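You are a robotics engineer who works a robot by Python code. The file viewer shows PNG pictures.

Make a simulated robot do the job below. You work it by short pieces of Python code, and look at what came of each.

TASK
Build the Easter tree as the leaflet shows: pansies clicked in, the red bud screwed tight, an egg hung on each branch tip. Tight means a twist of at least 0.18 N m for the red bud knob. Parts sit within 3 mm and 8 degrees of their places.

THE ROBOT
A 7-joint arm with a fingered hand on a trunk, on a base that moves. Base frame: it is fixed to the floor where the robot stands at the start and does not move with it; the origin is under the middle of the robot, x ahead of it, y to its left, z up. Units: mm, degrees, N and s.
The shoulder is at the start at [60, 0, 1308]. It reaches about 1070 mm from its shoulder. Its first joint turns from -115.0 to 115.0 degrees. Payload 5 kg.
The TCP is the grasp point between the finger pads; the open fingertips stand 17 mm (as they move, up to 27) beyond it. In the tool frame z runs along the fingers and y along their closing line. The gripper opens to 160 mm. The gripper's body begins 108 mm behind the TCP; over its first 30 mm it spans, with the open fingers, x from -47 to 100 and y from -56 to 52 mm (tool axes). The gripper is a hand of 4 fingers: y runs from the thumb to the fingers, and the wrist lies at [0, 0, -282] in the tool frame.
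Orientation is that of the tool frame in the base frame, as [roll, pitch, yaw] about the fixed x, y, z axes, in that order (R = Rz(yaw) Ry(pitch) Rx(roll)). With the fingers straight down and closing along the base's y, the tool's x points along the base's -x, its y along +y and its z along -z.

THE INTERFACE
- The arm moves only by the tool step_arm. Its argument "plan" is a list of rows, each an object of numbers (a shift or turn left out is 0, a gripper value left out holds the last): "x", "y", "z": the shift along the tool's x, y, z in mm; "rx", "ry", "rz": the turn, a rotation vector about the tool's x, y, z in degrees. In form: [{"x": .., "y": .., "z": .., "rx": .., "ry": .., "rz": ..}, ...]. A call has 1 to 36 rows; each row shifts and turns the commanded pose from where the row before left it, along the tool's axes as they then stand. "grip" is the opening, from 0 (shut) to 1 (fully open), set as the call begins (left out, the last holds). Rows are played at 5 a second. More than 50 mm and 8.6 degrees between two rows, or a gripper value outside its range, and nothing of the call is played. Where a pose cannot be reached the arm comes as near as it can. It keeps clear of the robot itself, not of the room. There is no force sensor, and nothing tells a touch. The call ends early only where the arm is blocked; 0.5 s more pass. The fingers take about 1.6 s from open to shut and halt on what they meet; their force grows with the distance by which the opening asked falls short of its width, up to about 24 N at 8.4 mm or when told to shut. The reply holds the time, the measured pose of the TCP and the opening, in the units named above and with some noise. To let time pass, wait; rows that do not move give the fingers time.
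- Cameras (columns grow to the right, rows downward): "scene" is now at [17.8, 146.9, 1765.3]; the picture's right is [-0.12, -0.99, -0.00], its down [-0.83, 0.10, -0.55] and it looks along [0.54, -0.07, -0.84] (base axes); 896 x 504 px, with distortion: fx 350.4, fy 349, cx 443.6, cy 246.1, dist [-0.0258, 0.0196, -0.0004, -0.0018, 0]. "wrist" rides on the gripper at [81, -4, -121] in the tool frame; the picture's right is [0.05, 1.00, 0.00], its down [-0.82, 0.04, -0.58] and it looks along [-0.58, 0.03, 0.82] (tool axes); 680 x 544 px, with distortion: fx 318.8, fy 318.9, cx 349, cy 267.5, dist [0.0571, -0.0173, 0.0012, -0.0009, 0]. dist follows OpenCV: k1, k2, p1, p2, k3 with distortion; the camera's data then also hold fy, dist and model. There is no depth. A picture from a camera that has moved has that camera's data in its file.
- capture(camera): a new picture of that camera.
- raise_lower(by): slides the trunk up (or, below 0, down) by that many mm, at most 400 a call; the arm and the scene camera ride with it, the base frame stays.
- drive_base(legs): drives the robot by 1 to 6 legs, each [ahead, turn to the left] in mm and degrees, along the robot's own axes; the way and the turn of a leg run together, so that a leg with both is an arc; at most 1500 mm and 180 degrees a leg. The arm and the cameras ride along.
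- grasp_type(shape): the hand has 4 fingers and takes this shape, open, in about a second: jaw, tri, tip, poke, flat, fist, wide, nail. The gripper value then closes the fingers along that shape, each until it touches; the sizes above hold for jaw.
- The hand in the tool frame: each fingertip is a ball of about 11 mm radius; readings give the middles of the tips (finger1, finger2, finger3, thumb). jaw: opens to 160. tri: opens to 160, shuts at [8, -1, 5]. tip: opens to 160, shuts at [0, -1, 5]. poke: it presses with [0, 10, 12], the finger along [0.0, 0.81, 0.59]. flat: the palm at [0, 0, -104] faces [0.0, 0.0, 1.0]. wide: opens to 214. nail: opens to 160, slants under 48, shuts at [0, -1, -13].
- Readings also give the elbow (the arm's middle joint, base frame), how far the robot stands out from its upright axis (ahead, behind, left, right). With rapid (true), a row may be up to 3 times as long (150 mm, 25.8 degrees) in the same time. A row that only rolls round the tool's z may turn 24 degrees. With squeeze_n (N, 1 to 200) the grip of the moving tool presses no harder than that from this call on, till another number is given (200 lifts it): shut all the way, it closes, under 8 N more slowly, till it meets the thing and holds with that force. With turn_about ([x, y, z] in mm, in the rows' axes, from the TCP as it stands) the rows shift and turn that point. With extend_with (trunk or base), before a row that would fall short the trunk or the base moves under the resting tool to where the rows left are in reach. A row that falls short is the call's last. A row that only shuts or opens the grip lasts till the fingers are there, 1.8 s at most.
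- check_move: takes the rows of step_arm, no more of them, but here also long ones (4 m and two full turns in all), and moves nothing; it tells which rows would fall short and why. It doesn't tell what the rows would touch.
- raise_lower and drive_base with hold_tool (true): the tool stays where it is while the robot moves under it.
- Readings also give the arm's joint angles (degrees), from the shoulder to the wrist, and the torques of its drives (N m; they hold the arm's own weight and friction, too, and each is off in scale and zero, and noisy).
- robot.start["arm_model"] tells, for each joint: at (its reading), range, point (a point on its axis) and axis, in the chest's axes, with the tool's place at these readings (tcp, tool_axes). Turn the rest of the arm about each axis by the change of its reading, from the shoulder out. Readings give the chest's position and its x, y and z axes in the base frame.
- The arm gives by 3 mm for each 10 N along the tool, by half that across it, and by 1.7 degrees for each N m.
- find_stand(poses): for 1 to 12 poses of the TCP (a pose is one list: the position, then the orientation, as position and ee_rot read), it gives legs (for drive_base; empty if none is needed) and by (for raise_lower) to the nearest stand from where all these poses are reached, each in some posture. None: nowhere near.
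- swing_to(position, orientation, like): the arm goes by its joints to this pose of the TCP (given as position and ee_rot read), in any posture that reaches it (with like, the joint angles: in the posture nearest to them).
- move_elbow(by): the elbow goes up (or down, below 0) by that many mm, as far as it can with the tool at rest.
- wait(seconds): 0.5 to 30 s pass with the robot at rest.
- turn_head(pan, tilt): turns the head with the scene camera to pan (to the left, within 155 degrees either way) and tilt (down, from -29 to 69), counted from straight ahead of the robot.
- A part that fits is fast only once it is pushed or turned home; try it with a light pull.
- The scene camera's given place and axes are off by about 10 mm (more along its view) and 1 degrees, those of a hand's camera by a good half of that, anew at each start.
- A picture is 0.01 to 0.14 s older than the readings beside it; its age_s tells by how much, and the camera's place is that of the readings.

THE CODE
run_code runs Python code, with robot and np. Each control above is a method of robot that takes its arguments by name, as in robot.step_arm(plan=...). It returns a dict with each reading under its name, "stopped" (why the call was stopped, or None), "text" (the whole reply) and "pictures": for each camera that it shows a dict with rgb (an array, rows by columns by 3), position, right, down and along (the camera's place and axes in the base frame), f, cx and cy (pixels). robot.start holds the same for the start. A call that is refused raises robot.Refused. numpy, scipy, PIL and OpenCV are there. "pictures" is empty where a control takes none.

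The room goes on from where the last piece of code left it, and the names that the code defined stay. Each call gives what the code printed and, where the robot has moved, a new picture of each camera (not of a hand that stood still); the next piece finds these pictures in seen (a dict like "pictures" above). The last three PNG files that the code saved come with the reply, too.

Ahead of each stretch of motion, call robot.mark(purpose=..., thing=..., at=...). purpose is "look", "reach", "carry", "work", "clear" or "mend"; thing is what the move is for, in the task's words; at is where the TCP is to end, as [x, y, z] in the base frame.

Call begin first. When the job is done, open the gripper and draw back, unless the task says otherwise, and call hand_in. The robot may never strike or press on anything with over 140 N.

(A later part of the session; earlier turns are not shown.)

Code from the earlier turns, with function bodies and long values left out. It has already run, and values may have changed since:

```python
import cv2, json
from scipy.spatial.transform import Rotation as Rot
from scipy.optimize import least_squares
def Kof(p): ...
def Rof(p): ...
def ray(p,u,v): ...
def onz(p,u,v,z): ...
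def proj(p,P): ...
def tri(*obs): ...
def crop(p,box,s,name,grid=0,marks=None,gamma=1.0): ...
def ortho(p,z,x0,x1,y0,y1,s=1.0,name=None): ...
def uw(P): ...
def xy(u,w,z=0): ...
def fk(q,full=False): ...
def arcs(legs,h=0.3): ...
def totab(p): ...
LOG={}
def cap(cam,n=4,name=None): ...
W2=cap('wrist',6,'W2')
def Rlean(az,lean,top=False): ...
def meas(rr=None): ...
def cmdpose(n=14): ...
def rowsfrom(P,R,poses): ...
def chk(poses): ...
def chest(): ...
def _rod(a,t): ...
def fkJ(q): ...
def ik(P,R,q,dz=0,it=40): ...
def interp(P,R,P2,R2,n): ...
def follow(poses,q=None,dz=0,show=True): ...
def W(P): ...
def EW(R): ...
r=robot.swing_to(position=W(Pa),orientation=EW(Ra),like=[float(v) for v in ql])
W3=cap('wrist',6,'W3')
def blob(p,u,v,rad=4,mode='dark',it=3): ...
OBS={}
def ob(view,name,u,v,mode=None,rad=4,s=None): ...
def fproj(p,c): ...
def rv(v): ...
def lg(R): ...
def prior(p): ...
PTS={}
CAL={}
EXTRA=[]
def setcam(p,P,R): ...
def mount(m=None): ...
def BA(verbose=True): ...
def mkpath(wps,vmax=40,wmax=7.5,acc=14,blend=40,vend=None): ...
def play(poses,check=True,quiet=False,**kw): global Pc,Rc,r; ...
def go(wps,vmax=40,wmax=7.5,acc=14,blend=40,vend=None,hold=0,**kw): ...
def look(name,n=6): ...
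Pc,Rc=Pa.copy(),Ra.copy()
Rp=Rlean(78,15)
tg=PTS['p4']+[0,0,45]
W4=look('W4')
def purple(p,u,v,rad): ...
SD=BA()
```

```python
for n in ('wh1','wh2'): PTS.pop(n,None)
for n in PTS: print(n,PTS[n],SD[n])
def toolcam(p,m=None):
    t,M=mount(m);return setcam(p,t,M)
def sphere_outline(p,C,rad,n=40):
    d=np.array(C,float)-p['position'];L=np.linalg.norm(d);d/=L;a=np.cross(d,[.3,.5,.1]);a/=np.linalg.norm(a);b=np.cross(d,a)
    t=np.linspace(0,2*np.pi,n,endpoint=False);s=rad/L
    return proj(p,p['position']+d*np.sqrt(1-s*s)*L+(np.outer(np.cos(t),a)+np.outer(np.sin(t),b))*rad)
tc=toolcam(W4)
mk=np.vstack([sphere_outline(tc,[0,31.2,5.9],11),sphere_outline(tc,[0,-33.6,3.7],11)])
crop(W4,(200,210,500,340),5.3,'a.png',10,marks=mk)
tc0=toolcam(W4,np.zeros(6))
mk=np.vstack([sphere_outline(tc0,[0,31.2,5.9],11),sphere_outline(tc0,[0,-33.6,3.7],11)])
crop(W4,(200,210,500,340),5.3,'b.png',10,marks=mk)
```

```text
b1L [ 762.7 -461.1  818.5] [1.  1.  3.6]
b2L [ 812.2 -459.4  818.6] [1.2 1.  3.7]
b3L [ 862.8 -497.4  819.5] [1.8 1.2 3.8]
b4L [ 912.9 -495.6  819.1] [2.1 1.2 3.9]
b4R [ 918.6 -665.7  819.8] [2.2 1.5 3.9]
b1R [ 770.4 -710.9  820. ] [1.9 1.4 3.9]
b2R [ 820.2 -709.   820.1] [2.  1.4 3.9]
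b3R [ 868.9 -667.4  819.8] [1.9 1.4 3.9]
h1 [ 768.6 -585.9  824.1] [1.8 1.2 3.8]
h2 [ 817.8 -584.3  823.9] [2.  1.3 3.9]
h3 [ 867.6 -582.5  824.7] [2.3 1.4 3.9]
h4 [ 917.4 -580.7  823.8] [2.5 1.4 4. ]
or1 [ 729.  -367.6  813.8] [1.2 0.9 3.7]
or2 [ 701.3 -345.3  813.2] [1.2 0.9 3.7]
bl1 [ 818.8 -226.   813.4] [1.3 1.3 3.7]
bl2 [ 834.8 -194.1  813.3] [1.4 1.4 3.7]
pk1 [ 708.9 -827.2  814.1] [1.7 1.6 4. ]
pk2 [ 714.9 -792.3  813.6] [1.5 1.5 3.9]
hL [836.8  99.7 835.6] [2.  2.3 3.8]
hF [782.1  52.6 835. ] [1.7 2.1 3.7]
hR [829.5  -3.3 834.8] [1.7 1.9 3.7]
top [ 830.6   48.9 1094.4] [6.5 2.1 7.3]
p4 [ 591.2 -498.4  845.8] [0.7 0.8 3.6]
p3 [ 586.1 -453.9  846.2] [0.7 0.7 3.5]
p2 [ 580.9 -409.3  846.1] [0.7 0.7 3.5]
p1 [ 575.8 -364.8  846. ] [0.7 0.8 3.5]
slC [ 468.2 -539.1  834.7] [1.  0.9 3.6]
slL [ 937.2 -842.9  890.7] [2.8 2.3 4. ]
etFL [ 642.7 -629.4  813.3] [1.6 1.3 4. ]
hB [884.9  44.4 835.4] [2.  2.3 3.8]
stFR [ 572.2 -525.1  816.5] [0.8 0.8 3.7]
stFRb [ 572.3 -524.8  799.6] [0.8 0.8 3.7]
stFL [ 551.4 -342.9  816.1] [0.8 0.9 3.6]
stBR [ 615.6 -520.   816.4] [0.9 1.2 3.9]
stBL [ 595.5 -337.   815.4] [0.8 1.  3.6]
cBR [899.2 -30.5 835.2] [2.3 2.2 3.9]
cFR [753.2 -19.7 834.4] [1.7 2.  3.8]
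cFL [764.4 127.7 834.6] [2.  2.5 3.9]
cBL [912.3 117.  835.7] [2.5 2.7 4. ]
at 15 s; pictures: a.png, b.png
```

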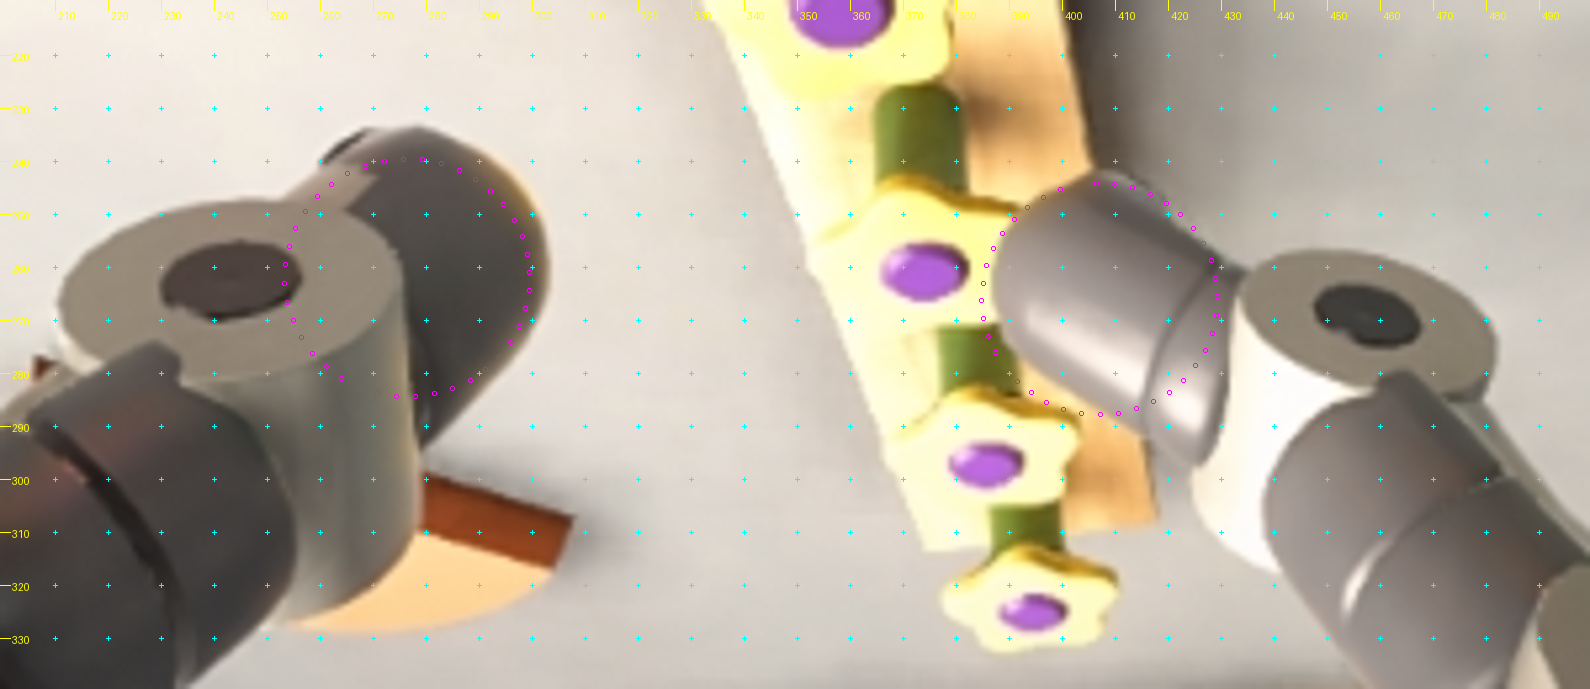

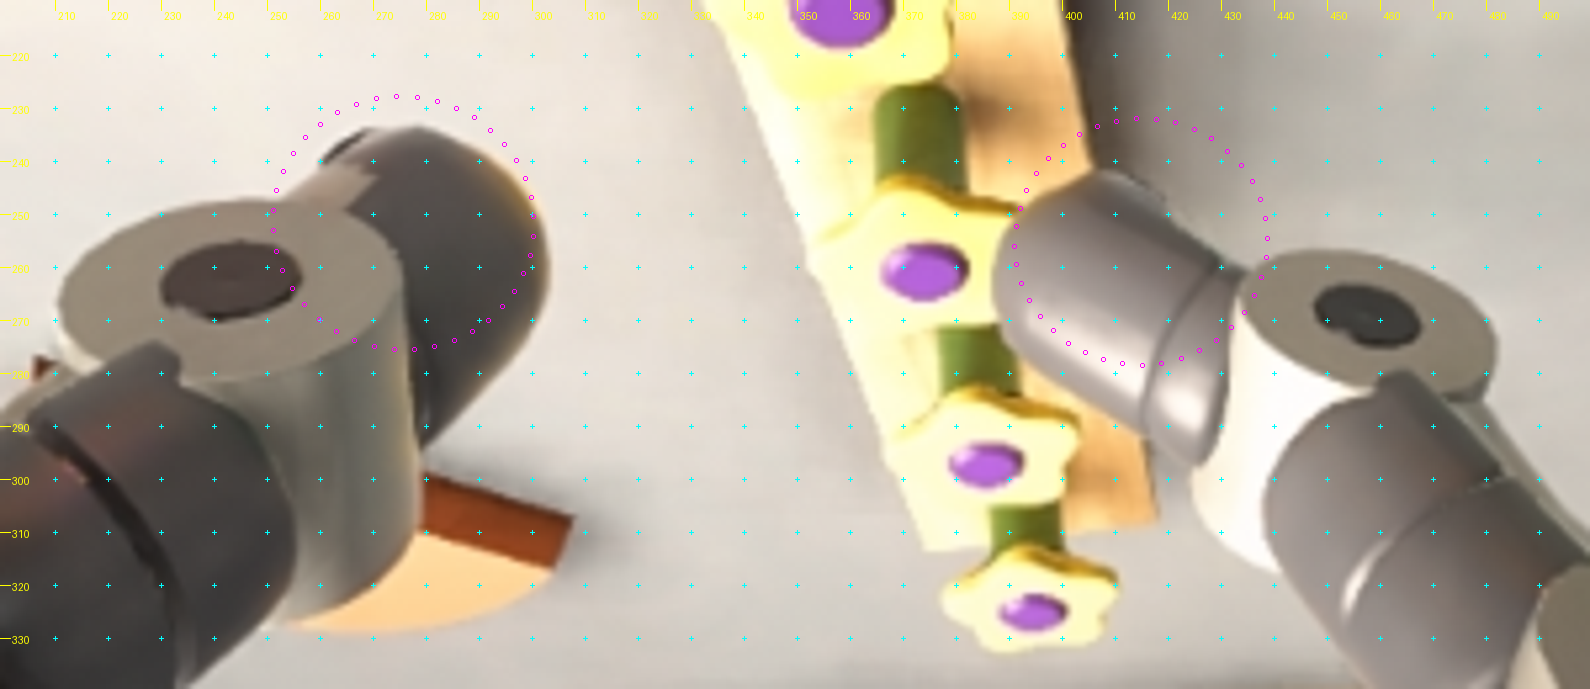

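```python
mk=np.vstack([sphere_outline(tc,[x,90.5,6.5],11) for x in (30,0,-30)]+[sphere_outline(tc,[0,-92.8,3.8],13)])
crop(W2,(470,180,600,350),7,'a.png',10,marks=mk,gamma=.7)
crop(W3,(100,200,210,310),8,'b.png',10,marks=mk,gamma=.7)
```

```text
at 15 s; pictures: a.png, b.png
```

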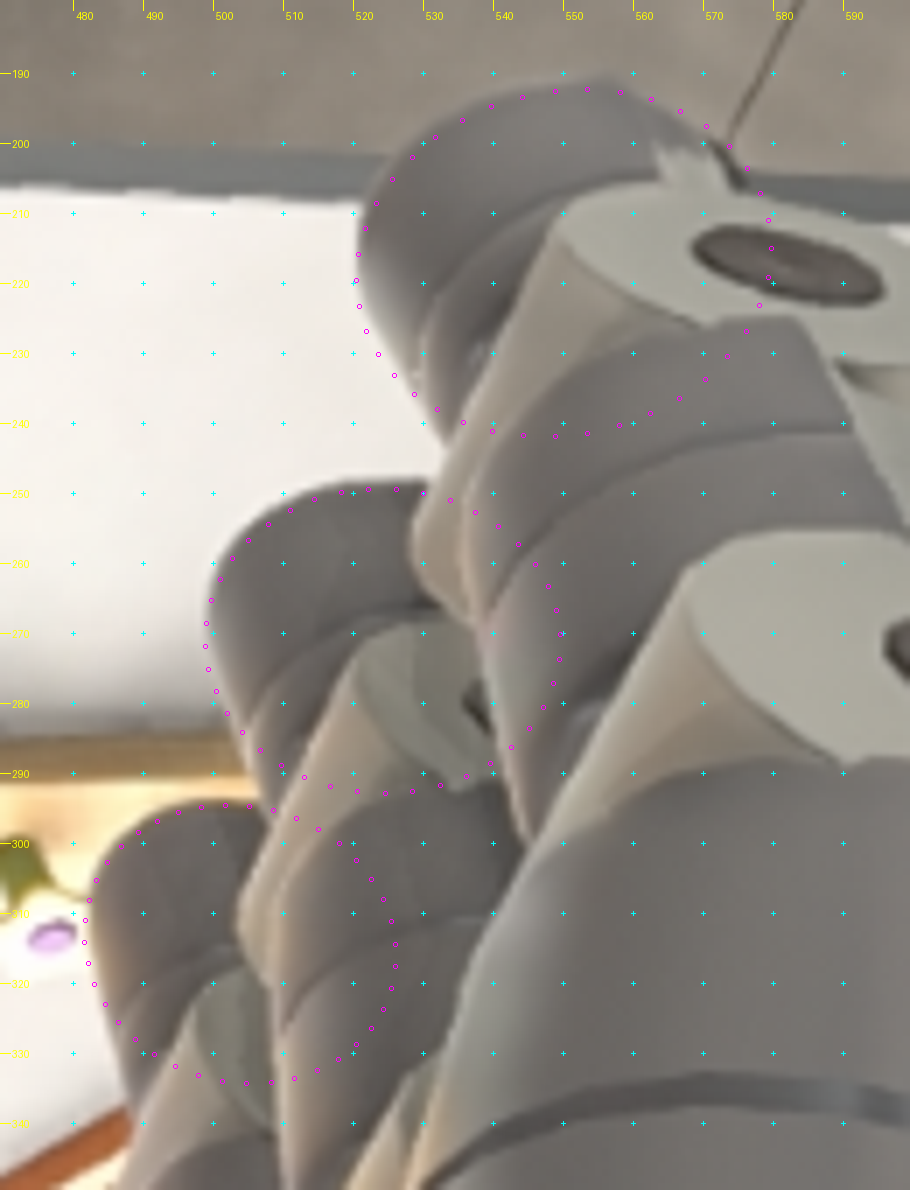

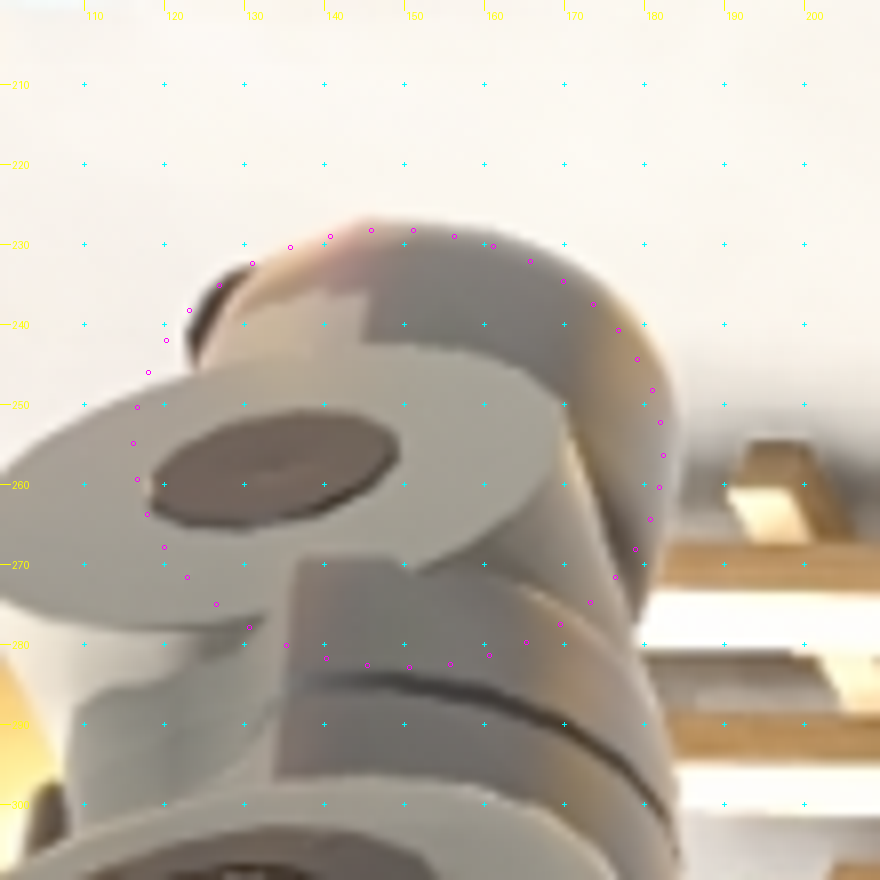

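```python
EXTRA[:]=[lambda D,m:(m[:3]-[10.1,0.6,-4.8])/[.7,.5,.7]]
SD=BA();W4=CAL['W4']
def circ(C,rad,n=36,R=np.eye(3)):
    t=np.linspace(0,2*np.pi,n,endpoint=False);return np.array(C,float)+np.stack([np.cos(t),np.sin(t),0*t],1)*rad@R.T
def star(C,yaw,n=60,R=np.eye(3)):
    t=np.linspace(0,2*np.pi,n,endpoint=False);rr=13.2+1.8*np.cos(5*(t-np.radians(yaw)));return np.array(C,float)+np.stack([np.cos(t)*rr,np.sin(t)*rr,0*t],1)@R.T
c=PTS['p4'].copy();print(c,PTS['stFR'],PTS['stFRb'])
mk=proj(W4,np.vstack([star([c[0],c[1],c[2]-1.5],-12),circ([c[0],c[1],816.3],6)]))
crop(W4,(320,160,400,240),12,'a.png',10,marks=mk)
mk=proj(CAL['W3'],np.vstack([star([c[0],c[1],c[2]-1.5],-12),circ([c[0],c[1],816.3],6)]))
crop(W3,(250,145,310,205),14,'b.png',10,marks=mk)
```

```text
cost 61 dof 146
wrist [10.11, 0.69, -4.81, 0.1, -0.26, -0.45] [0.58, 0.43, 0.67, 0.09, 0.08, 0.1]
scene [13.95, -2.84, -6.25, -0.25, -0.68, -0.4]
S1 [-0.01, 0.06, 0.16, 0.01, -0.04, 0.01] rms 0.26 [('bl1', [-0.1, -1.2])]
S2 [-0.01, -0.27, -0.05, -0.02, 0.04, 0.0] rms 0.14 []
W0 [-0.08, 0.02, 0.01, 0.02, 0.02, -0.03] rms 0.11 []
W2 [0.43, 0.33, 0.05, 0.02, 0.03, -0.01] rms 0.13 []
W3 [-0.4, -0.08, 0.37, -0.04, -0.07, 0.0] rms 0.19 []
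W4 [0.05, -0.2, -0.47, -0.0, -0.01, 0.03] rms 0.22 []
[ 591.4 -498.4  845.9] [ 572.3 -525.2  816.6] [ 572.4 -524.9  799.6]
at 15 s; pictures: a.png, b.png
```

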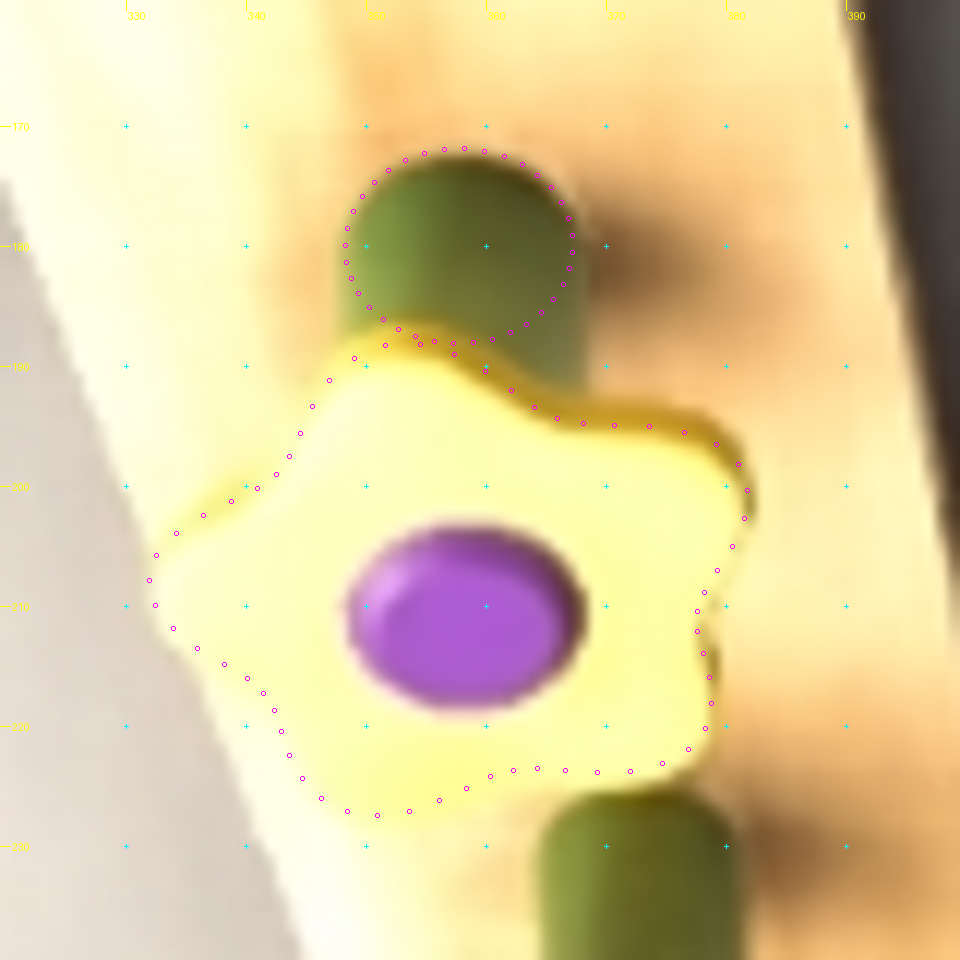

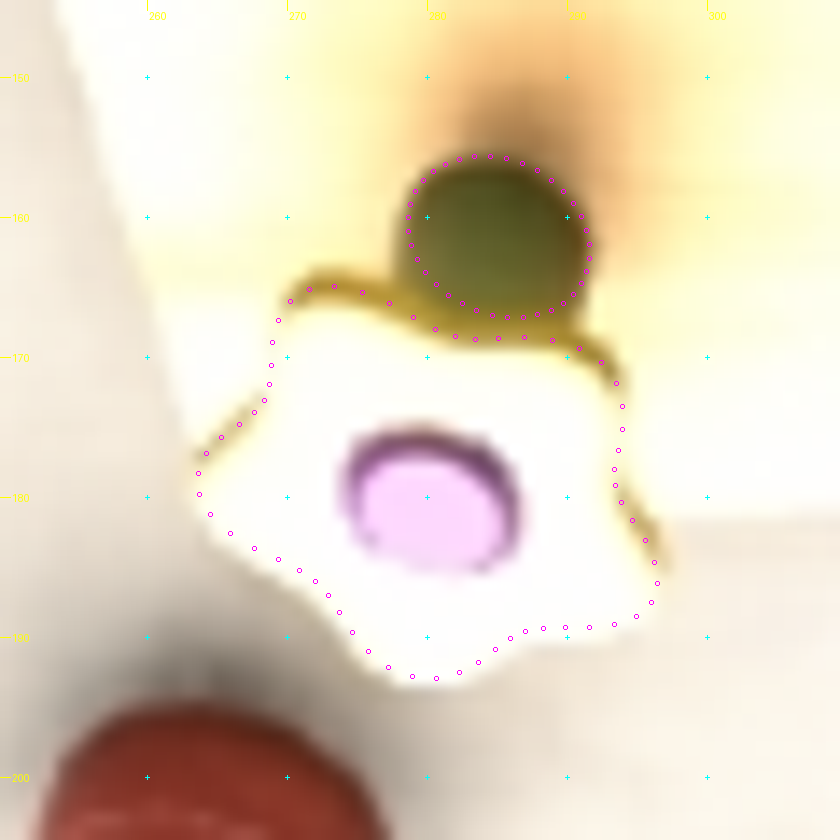

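```python
def offs(name):
    P,R=CAL[name]['tool'];Pk,Rk=LOG[name]['cmd'];return P-Pk,lg(R@Rk.T)
for n in ('W3','W4'):print(n,np.round(offs(n),2).tolist())
Gp=np.array([0.2,0,4.9]);TILT=rv([-2.5,0,0])
Rg=Rlean(78,15)@TILT
print('ball heights',(Rg@[0,22.4,5.9])[2],(Rg@[0,-28,3.7])[2])
c=PTS['p4']+[0,0,-2.3]-0.9*Rg[:,1]
Pg=c-Rg@Gp-offs('W4')[0]
go([(Pg+[0,0,22],Rg),(Pg,Rg)],vmax=20,acc=8,vend=4)
W5=look('W5')
crop(W5,(240,170,440,330),7,'a.png',10,marks=proj(W5,star(PTS['p4']-[0,0,1.2],-12)))
```

```text
W3 [[-0.79, -0.32, 0.53], [-0.13, -0.05, 0.19]]
W4 [[0.5, 0.38, -1.0], [-0.08, 0.17, 0.22]]
ball heights -4.749756947369966 -4.750250569982479
t 16.5 6 rows; cmd [ 591.7 -500.1  849.3] err [ 0.7 -1.2  0.2] [0.1, -0.02, 0.2] open 42.7 q [43.3, 58.5, -14.5, 105.8, -129.0, -41.7, -66.6] tips [0.1, 31.2, 5.9] [0.4, -33.8, 3.7]
at 17 s; pictures: scene, wrist, a.png
```

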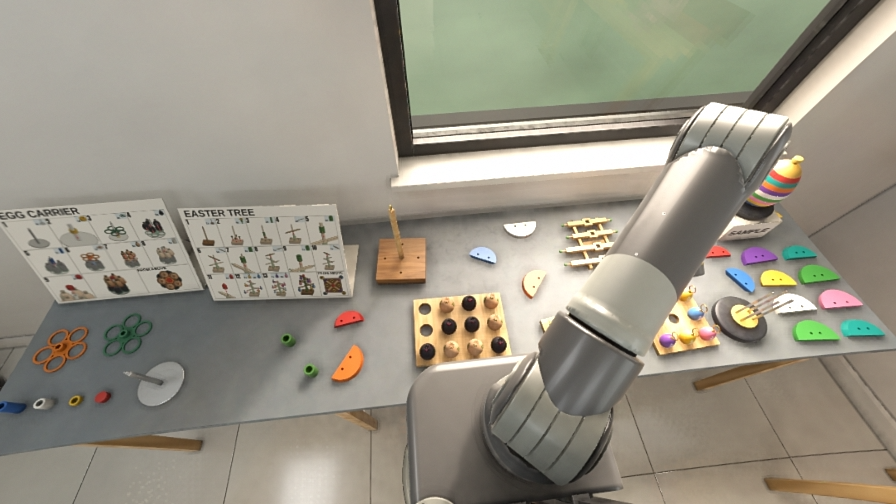

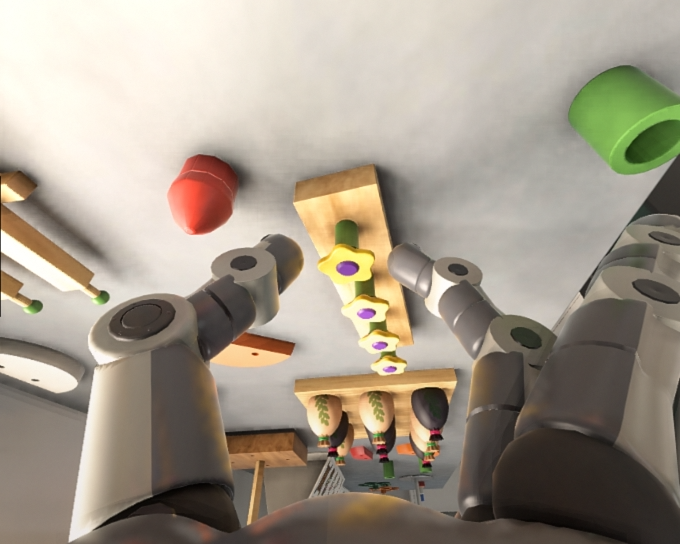

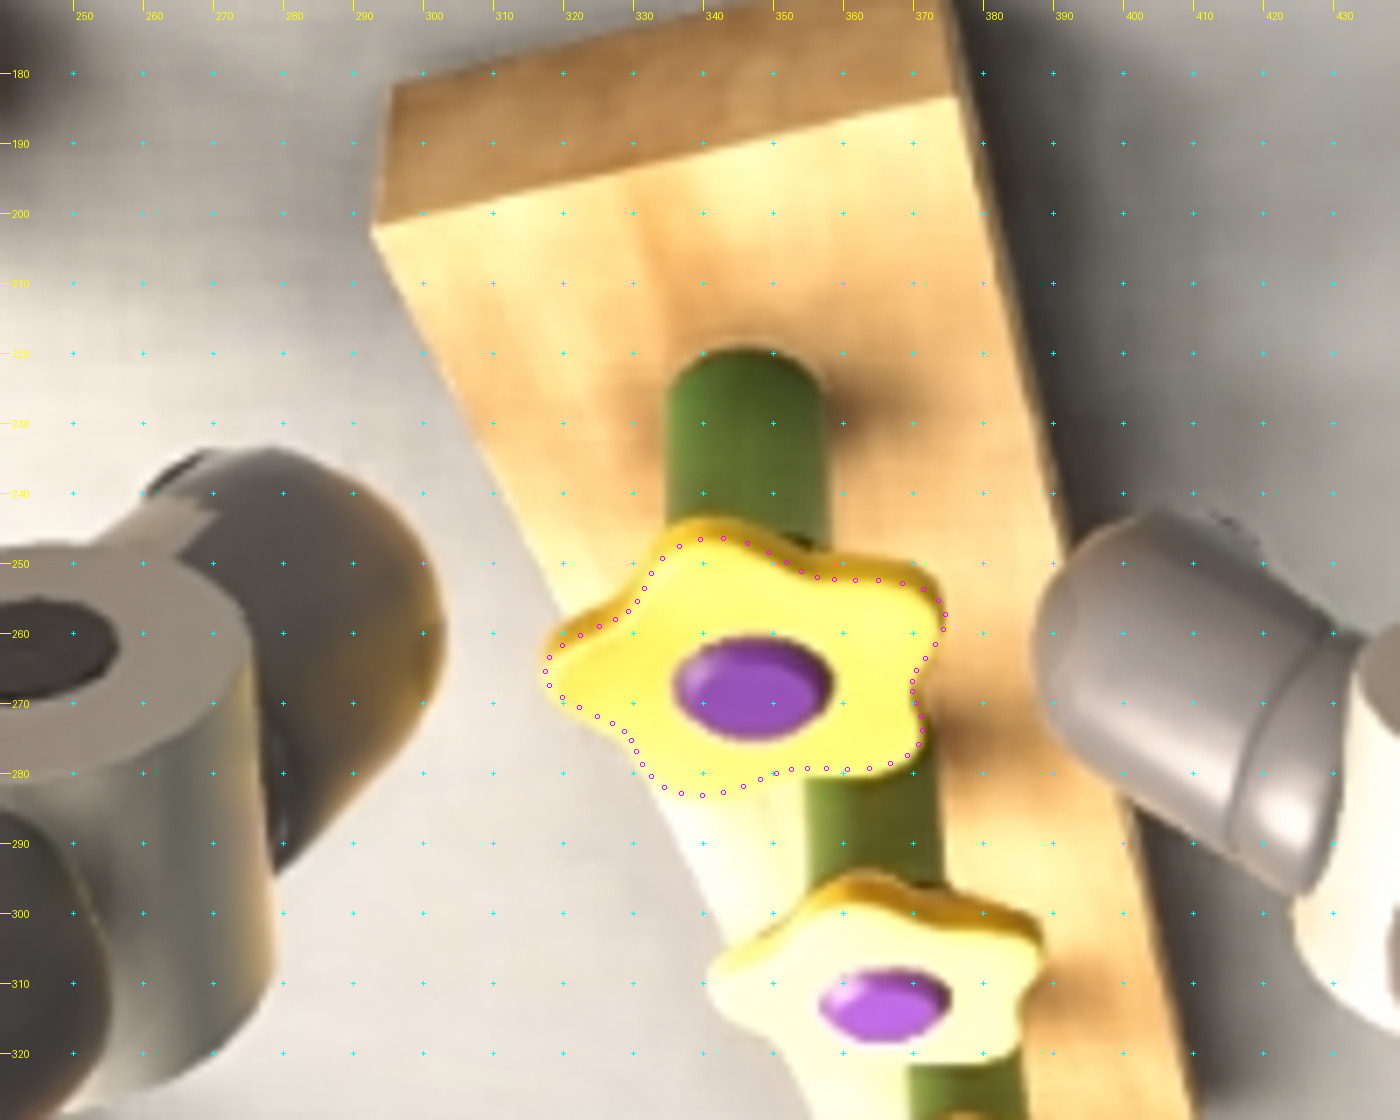

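```python
def autoob(vw,names,rads=None):
    p=CAL[vw]
    for n in names:
        u,v=proj(p,PTS[n]);dist=np.linalg.norm(PTS[n]-p['position'])
        if n in('p1','p2','p3','p4'): x=purple(p,u,v,8*319/dist);ob(vw,n,x[0],x[1],s=.3)
        elif n[0]=='b' and n[1].isdigit(): ob(vw,n,u,v,'green',max(3,7*319/dist))
        else: ob(vw,n,u,v,'dark',max(3,6*319/dist))
        print(n,np.round(np.array(OBS[(vw,n)][:2])-[u,v],1),end='; ')
    print()
autoob('W5',['p1','p2','p3','p4','b1L','b2L','or1'])
ob('W5','stFR',376.4,183.1);ob('W5','stBR',292.6,202.2);ob('W5','stBRb',295.5,182)
SD=BA();W5=CAL['W5']
def intool(name,P): Pt,Rt=CAL[name]['tool'];return (np.array(P)-Pt)@Rt
print(np.round(intool('W5',PTS['p4']-[0,0,2.3]),2).tolist(),np.round(offs('W5'),2).tolist(),PTS['p4'],PTS['stFR'])
```

```text
p1 [-0.2  0.3]; p2 [-0.5  0.1]; p3 [-0.5  0. ]; p4 [-0.4 -0.1]; b1L [-0.4 -0.4]; b2L [-0.6  0.3]; or1 [-7.7 -4.6]; 
cost 128 dof 165
wrist [10.0, 0.67, -4.77, 0.08, -0.25, -0.45] [0.56, 0.41, 0.67, 0.09, 0.08, 0.1]
scene [11.83, -2.84, -6.84, -0.25, -0.64, -0.42]
S1 [-0.06, 0.17, 0.17, 0.02, -0.04, 0.0] rms 0.33 [('or1', [-1.1, 0.0]), ('bl1', [-0.0, -1.2])]
S2 [0.08, -0.31, -0.05, -0.03, 0.03, 0.0] rms 0.28 [('or1', [-1.1, -1.1])]
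W0 [-0.1, 0.03, -0.02, 0.02, 0.03, -0.03] rms 0.12 []
W2 [0.45, 0.36, 0.06, -0.0, 0.02, -0.03] rms 0.24 [('or1', [-1.4, -0.1])]
W3 [-0.35, -0.2, 0.36, -0.02, -0.07, 0.03] rms 0.20 []
W4 [0.16, -0.19, -0.48, 0.02, -0.02, 0.01] rms 0.23 []
W5 [-0.16, 0.05, 0.03, -0.02, 0.01, 0.02] rms 0.40 [('or1', [1.7, 0.0])]
[-1.17, 0.81, 6.0] [[0.16, -1.11, -0.28], [0.12, -0.07, 0.17]] [ 591.4 -498.4  845.9] [ 572.4 -525.1  816.6]
at 17 s; pictures: none, as the robot has not moved
```

```python
OBS.pop(('W5','or1'));SD=BA(False)
e=intool('W5',PTS['p4']-[0,0,2.3])-[0.2,0.9,4.9];print(e)
P1=Pc+Rc@e
play([(P1,Rc)]*4,grip=0,squeeze_n=6)
W6=look('W6')
crop(W6,(240,170,440,330),7,'a.png',10)
```

```text
[-1.3 -0.1  1.1]
t 17.8 4 rows; cmd [ 592.1 -498.6  848.6] err [-0.4  0.7  0.3] [-0.0, 0.0, 0.2] open 24.1 q [43.2, 58.4, -14.5, 106.0, -129.0, -41.4, -66.7] tips [0.6, 21.1, 6.4] [-0.3, -26.1, 4.8]
at 18 s; pictures: scene, wrist, a.png
```

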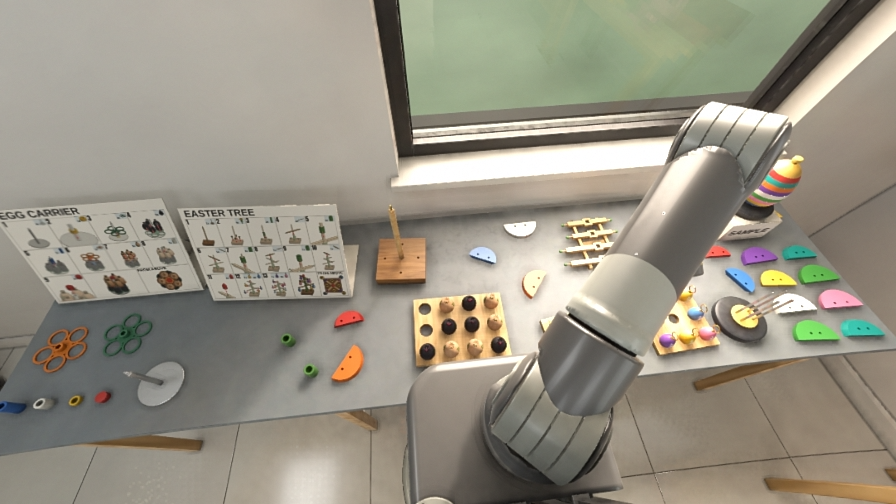

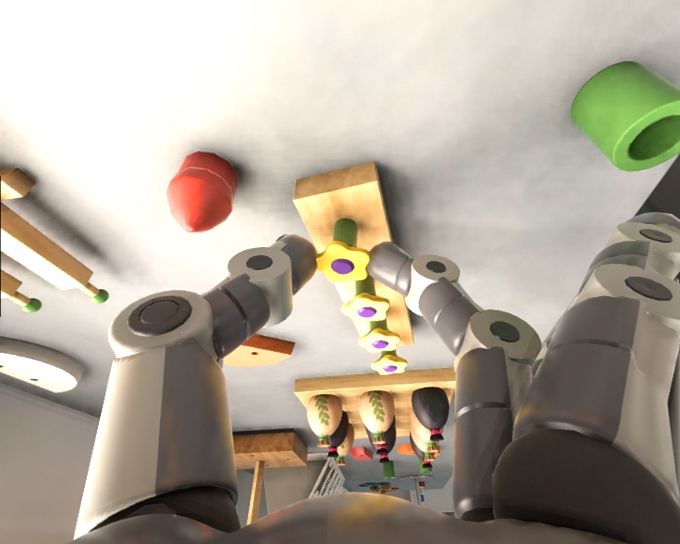

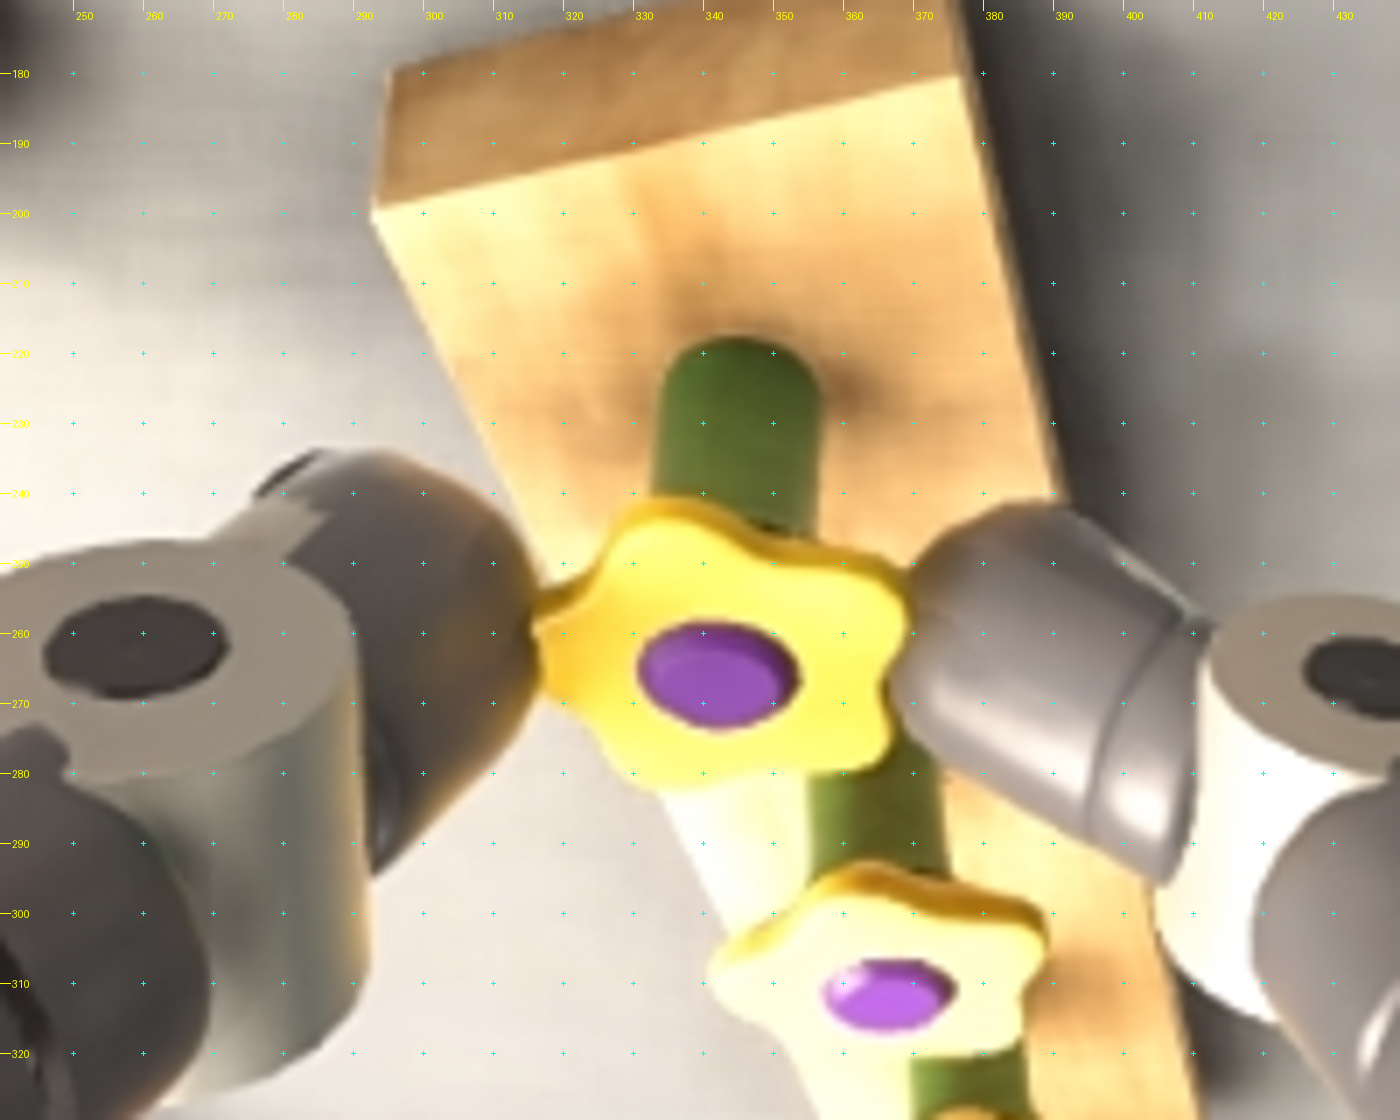

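```python
robot.mark(purpose='carry',thing='pansy',at=W([782,52,870]))
y=Rc[:,1]*[1,1,0]
go([(Pc+[0,0,16]+0.5*y,Rc),(Pc+[0,0,45],Rc)],vmax=15,acc=5,squeeze_n=16)
W7=look('W7')
crop(W7,(280,160,410,300),8,'a.png',10)
```

```text
t 19.5 7 rows; cmd [ 592.1 -498.6  893.6] err [-0.7  0.5 -0.9] [-0.0, 0.0, 0.2] open 21.4 q [41.4, 52.7, -16.7, 108.9, -129.8, -45.0, -63.9] tips [0.4, 15.6, 5.1] [0.3, -21.8, 3.5]
at 20 s; pictures: scene, wrist, a.png
```

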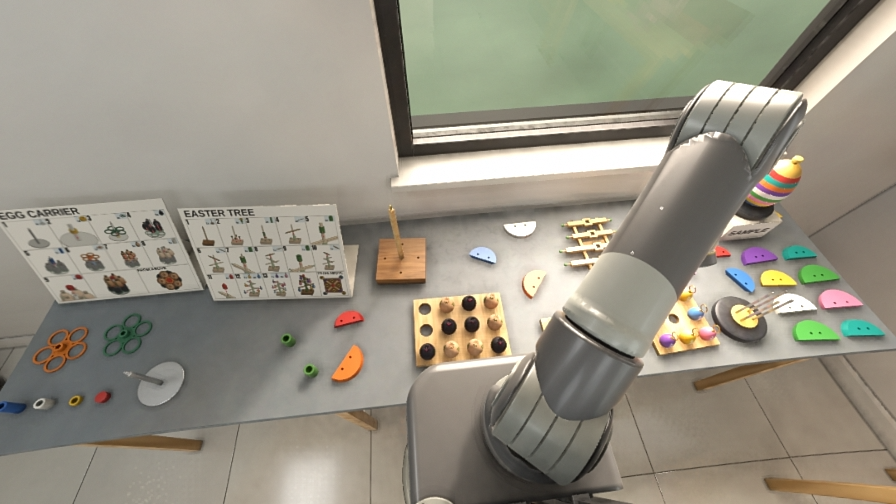

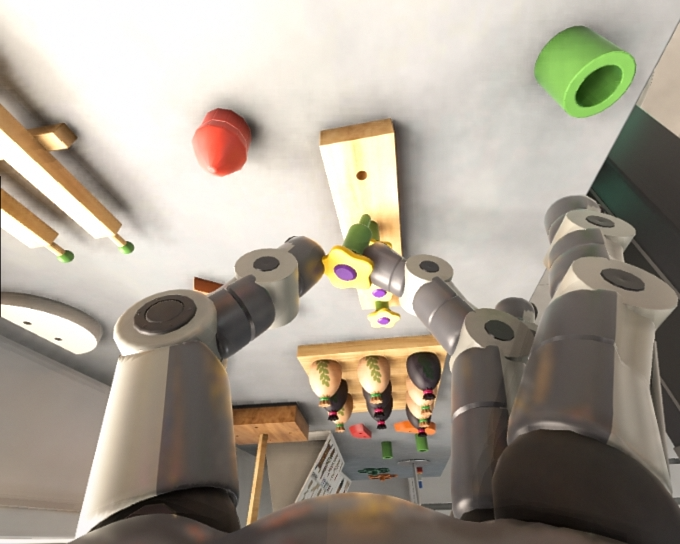

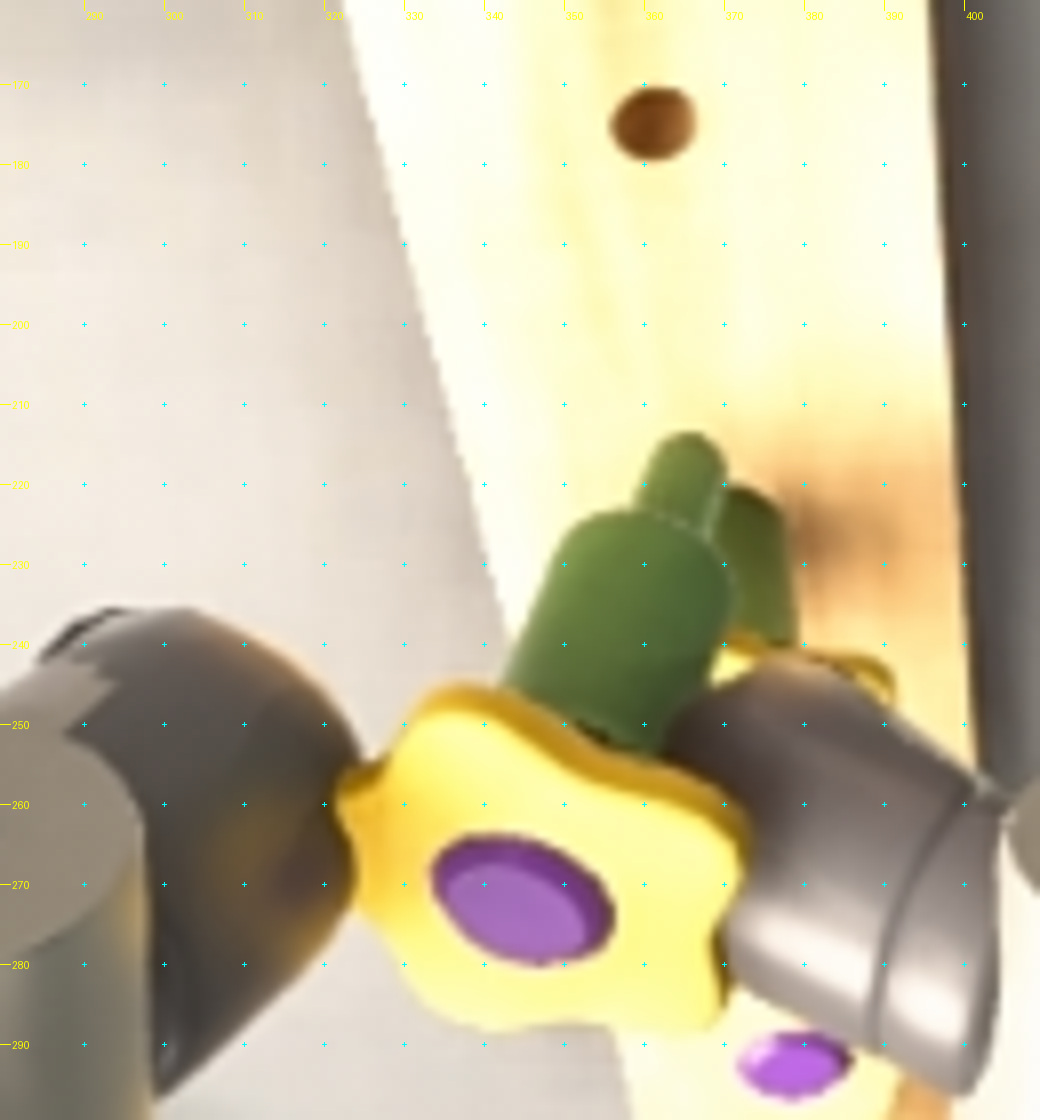

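```python
from scipy.ndimage import gaussian_filter1d
print(r['fingertips'])
def P2(p,X): return fproj(p,(np.asarray(X,float)-p['position'])@Rof(p))
def findedges(img,uv,nrm,win,tan=None):
    g=np.arange(-win-2,win+2.01,.25);prof=0
    tan=np.stack([-nrm[:,1],nrm[:,0]],1)
    for o in (-.7,0,.7):
        Q=uv[:,None,:]+g[None,:,None]*nrm[:,None,:]+o*tan[:,None,:]
        prof=prof+cv2.remap(img,Q[...,0].astype(np.float32),Q[...,1].astype(np.float32),cv2.INTER_CUBIC,borderMode=cv2.BORDER_REPLICATE)/3
    G=np.linalg.norm(gaussian_filter1d(prof,2,axis=1,order=1),axis=2)*4
    pk=np.zeros_like(G,bool);pk[:,1:-1]=(G[:,1:-1]>=G[:,:-2])&(G[:,1:-1]>=G[:,2:]);pk&=(np.abs(g)<=win)[None]
    sc=G*pk*np.exp(-.5*(g/(win*.7))**2)[None];i=np.clip(sc.argmax(1),1,len(g)-2);k=np.arange(len(uv))
    a,b,c=G[k,i-1],G[k,i],G[k,i+1];d=g[i]+.25*np.clip(.5*(a-c)/np.minimum(a-2*b+c,-1e-6),-1,1)
    return d,b*(sc.max(1)>0)
def edgefit(views,model,x0,sig,wins=(4,3,2,1.5,1.5),mu=None,minG=5,extra=None,spx=.4):
    """views: list of cameras; model(x,i,cam)->(points,tangents[,cam])"""
    x=np.array(x0,float);mu=x.copy() if mu is None else np.array(mu,float);sig=np.array(sig,float)
    def ev(x,i):
        o=model(x,i,views[i]);c=o[2] if len(o)>2 else views[i];return o[0],o[1],c
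    for win in wins:
        T=[]
        for i,p in enumerate(views):
            X,Tn,c=ev(x,i);uv=P2(c,X);t=P2(c,X+Tn*.05)-uv;t/=np.linalg.norm(t,axis=1)[:,None]+1e-12;n=np.stack([t[:,1],-t[:,0]],1)
            d,G=findedges(np.asarray(p['rgb'],np.float32),uv,n,win);h,w=p['rgb'].shape[:2]
            ok=(G>minG)&(uv[:,0]>3)&(uv[:,0]<w-4)&(uv[:,1]>3)&(uv[:,1]<h-4)
            if 'mask' in p: ok&=p['mask'][np.clip(uv[:,1].round().astype(int),0,h-1),np.clip(uv[:,0].round().astype(int),0,w-1)]
            T.append((uv+d[:,None]*n,n,ok))
        def res(x):
            out=[(x-mu)/sig]
            for i in range(len(views)):
                X,Tn,c=ev(x,i);e=((P2(c,X)-T[i][0])*T[i][1]).sum(1)*T[i][2]/spx;out.append(e/np.sqrt(1+(e/2)**2)**.8)
            if extra: out.append(np.atleast_1d(extra(x)))
            return np.concatenate(out)
        s=least_squares(res,x,method='lm',max_nfev=40*len(x),diff_step=None,x_scale=1.0);x=s.x
    sd=np.sqrt(np.diag(np.linalg.inv(s.jac.T@s.jac)));UV=[];st=[]
    for i in range(len(views)):
        X,Tn,c=ev(x,i);uv=P2(c,X);e=((uv-T[i][0])*T[i][1]).sum(1)[T[i][2]];UV.append(uv);st.append((int(T[i][2].sum()),len(uv),round(float(np.median(np.abs(e))*1.48),2)))
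    return x,sd,UV,st
def cat(*L): return np.vstack([a[0] for a in L]),np.vstack([a[1] for a in L])
def seg(A,B,n=8,a=.08,b=.92):
    A=np.array(A,float);B=np.array(B,float);s=np.linspace(a,b,n)[:,None];return A+(B-A)*s,np.tile((B-A)/np.linalg.norm(B-A),(n,1))
def cyl_axes(O,ax,cam):
    e1=cam['position']-O;e1=e1-ax*(e1@ax);D=np.linalg.norm(e1);e1/=D;return e1,np.cross(ax,e1),D
def arc(O,ax,rad,cam,a0,a1,n):
    "circle about O; angle 0 faces the camera"
    e1,e2,D=cyl_axes(O,ax,cam);t=np.radians(np.linspace(a0,a1,n))[:,None];return O+rad*(np.cos(t)*e1+np.sin(t)*e2),-np.sin(t)*e1+np.cos(t)*e2
def side(O,ax,rad,cam,z0,z1,n,sg):
    e1,e2,D=cyl_axes(O,ax,cam);c=rad/D;B=O+rad*(c*e1+sg*np.sqrt(1-c*c)*e2);return seg(B+ax*z0,B+ax*z1,n,0,1)
def petals(O,R,yaw,a0,a1,n,z,r0=13.2,r1=1.8):
    t=np.radians(np.linspace(a0,a1,n))
    f=lambda t:np.stack([np.cos(t),np.sin(t),0*t],1)*(r0+r1*np.cos(5*(t-np.radians(yaw))))[:,None]+[0,0,z]
    T=f(t+1e-3)-f(t);return O+f(t)@R.T,(T/np.linalg.norm(T,axis=1)[:,None])@R.T
# pansy in W5 (standing in the strip): get its dimensions
def m5(x,i,cam):
    O=np.array([x[0],x[1],816.5]);ax=np.array([0,0,1.]);a=np.degrees(np.arctan2(*(cam['position']-O)[[1,0]]))
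    return cat(petals(O,np.eye(3),x[2],a+70,a+290,40,x[3],x[5],x[6]),petals(O,np.eye(3),x[2],a-60,a+60,24,x[4],x[5],x[6]),arc(O,ax,x[7],cam,-80,80,14),side(O,ax,x[7],cam,2,10,5,1),side(O,ax,x[7],cam,2,10,5,-1),
      arc(O+ax*x[3],ax,x[8],cam,-80,80,12),arc(O+ax*x[9],ax,x[10],cam,110,250,12))
x,sd,UV,st=edgefit([CAL['W5'],CAL['W4']],m5,[591.4,-498.4,-12,28.3,26,13.2,1.8,6,5.7,30.5,5],[1,1,5,1,1,1,1,1,1,1,1],wins=(2,1.5,1.5))
print(np.round(x,2).tolist(),np.round(sd,2).tolist(),st);PD=x
crop(W5,(300,205,390,295),10,'a.png',10,marks=UV[0])
crop(W7,(300,100,430,340),5,'b.png',10,marks=proj(W7,[PTS[n] for n in('stFR','stBR','stFRb','p1','p2','p3','stFL','stBL')]))
```

```text
[[30.2, 98.4, 3.5], [0.4, 15.6, 5.1], [-30.0, 95.6, 4.1], [0.3, -21.8, 3.5]]
[591.37, -498.09, -11.85, 28.77, 25.56, 13.1, 1.66, 6.25, 5.65, 29.48, 5.39] [0.03, 0.09, 0.3, 0.11, 0.12, 0.05, 0.04, 0.05, 0.07, 0.22, 0.17] [(111, 112, 0.22), (111, 112, 0.3)]
at 20 s; pictures: a.png, b.png
```

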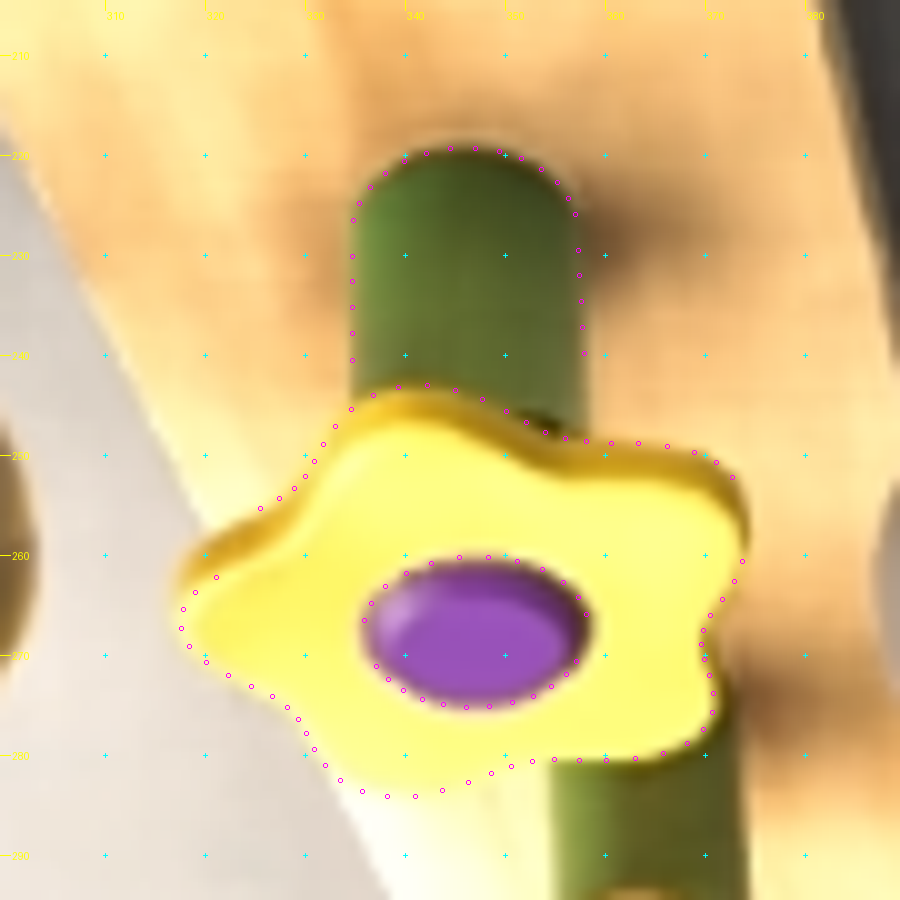

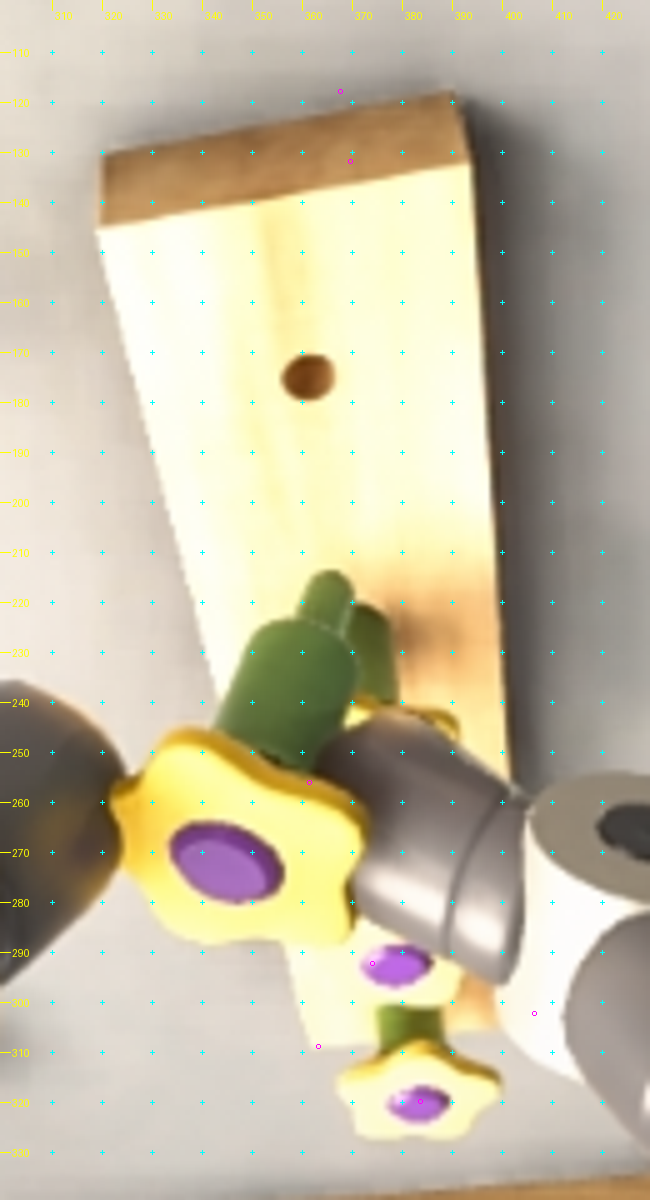

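```python
def polymask(shape,polys,inside=False):
    m=np.ones(shape[:2],np.uint8)
    for pl in polys: cv2.fillPoly(m,[np.array(pl,np.int32)],0)
    return m.astype(bool)^inside
def pansy_model(x,i,cam):
    # x: head centre (3), rotvec (3) applied to Rb, peg length, peg radius
    R=rv(x[3:6])@Rb;ax=R[:,2];O=x[:3]-ax*27.2;e=R.T@(cam['position']-O);a=np.degrees(np.arctan2(e[1],e[0]))
    return cat(petals(O,R,0,a+80,a+280,40,PD[3],PD[5],PD[6]),petals(O,R,0,a-70,a+70,28,PD[4],PD[5],PD[6]),arc(O,ax,PD[7],cam,-85,85,16),side(O,ax,PD[7],cam,1,10,6,1),side(O,ax,PD[7],cam,1,10,6,-1),
      arc(O+ax*PD[3],ax,PD[8],cam,-80,80,12),arc(O+ax*PD[9],ax,PD[10],cam,110,250,12),side(O,ax,x[7],cam,-x[6]+2,-5,4,1),side(O,ax,x[7],cam,-x[6]+2,-5,4,-1),arc(O-ax*x[6],ax,x[7]-.4,cam,-60,60,7))
Pt,Rt=CAL['W5']['tool'];Rb=Rt.T@Rot.from_euler('z',-12,degrees=True).as_matrix()
tc=toolcam(W7);tc['mask']=polymask(W7['rgb'].shape,[[(300,235),(327,250),(327,275),(300,290)],[(364,243),(400,235),(400,300),(372,284),(373,262)]])
x0=[-0.5,0,4,-18,0,0,14,3]
crop(W7,(300,195,400,300),10,'b.png',10,marks=P2(tc,pansy_model(np.array(x0,float),0,tc)[0]))
x,sd,UV,st=edgefit([tc],pansy_model,x0,[3,3,3,10,10,10,3,.5],wins=(7,5,4,3,2,1.5,1.5))
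print(np.round(x,2).tolist(),np.round(sd,2).tolist(),st)
crop(W7,(300,195,400,300),10,'a.png',10,marks=UV[0])
```

```text
[0.28, 0.28, -0.2, -17.41, -1.28, 1.91, 13.54, 2.89] [0.2, 0.04, 0.28, 0.19, 0.2, 0.45, 0.29, 0.12] [(116, 135, 0.3)]
at 20 s; pictures: b.png, a.png
```

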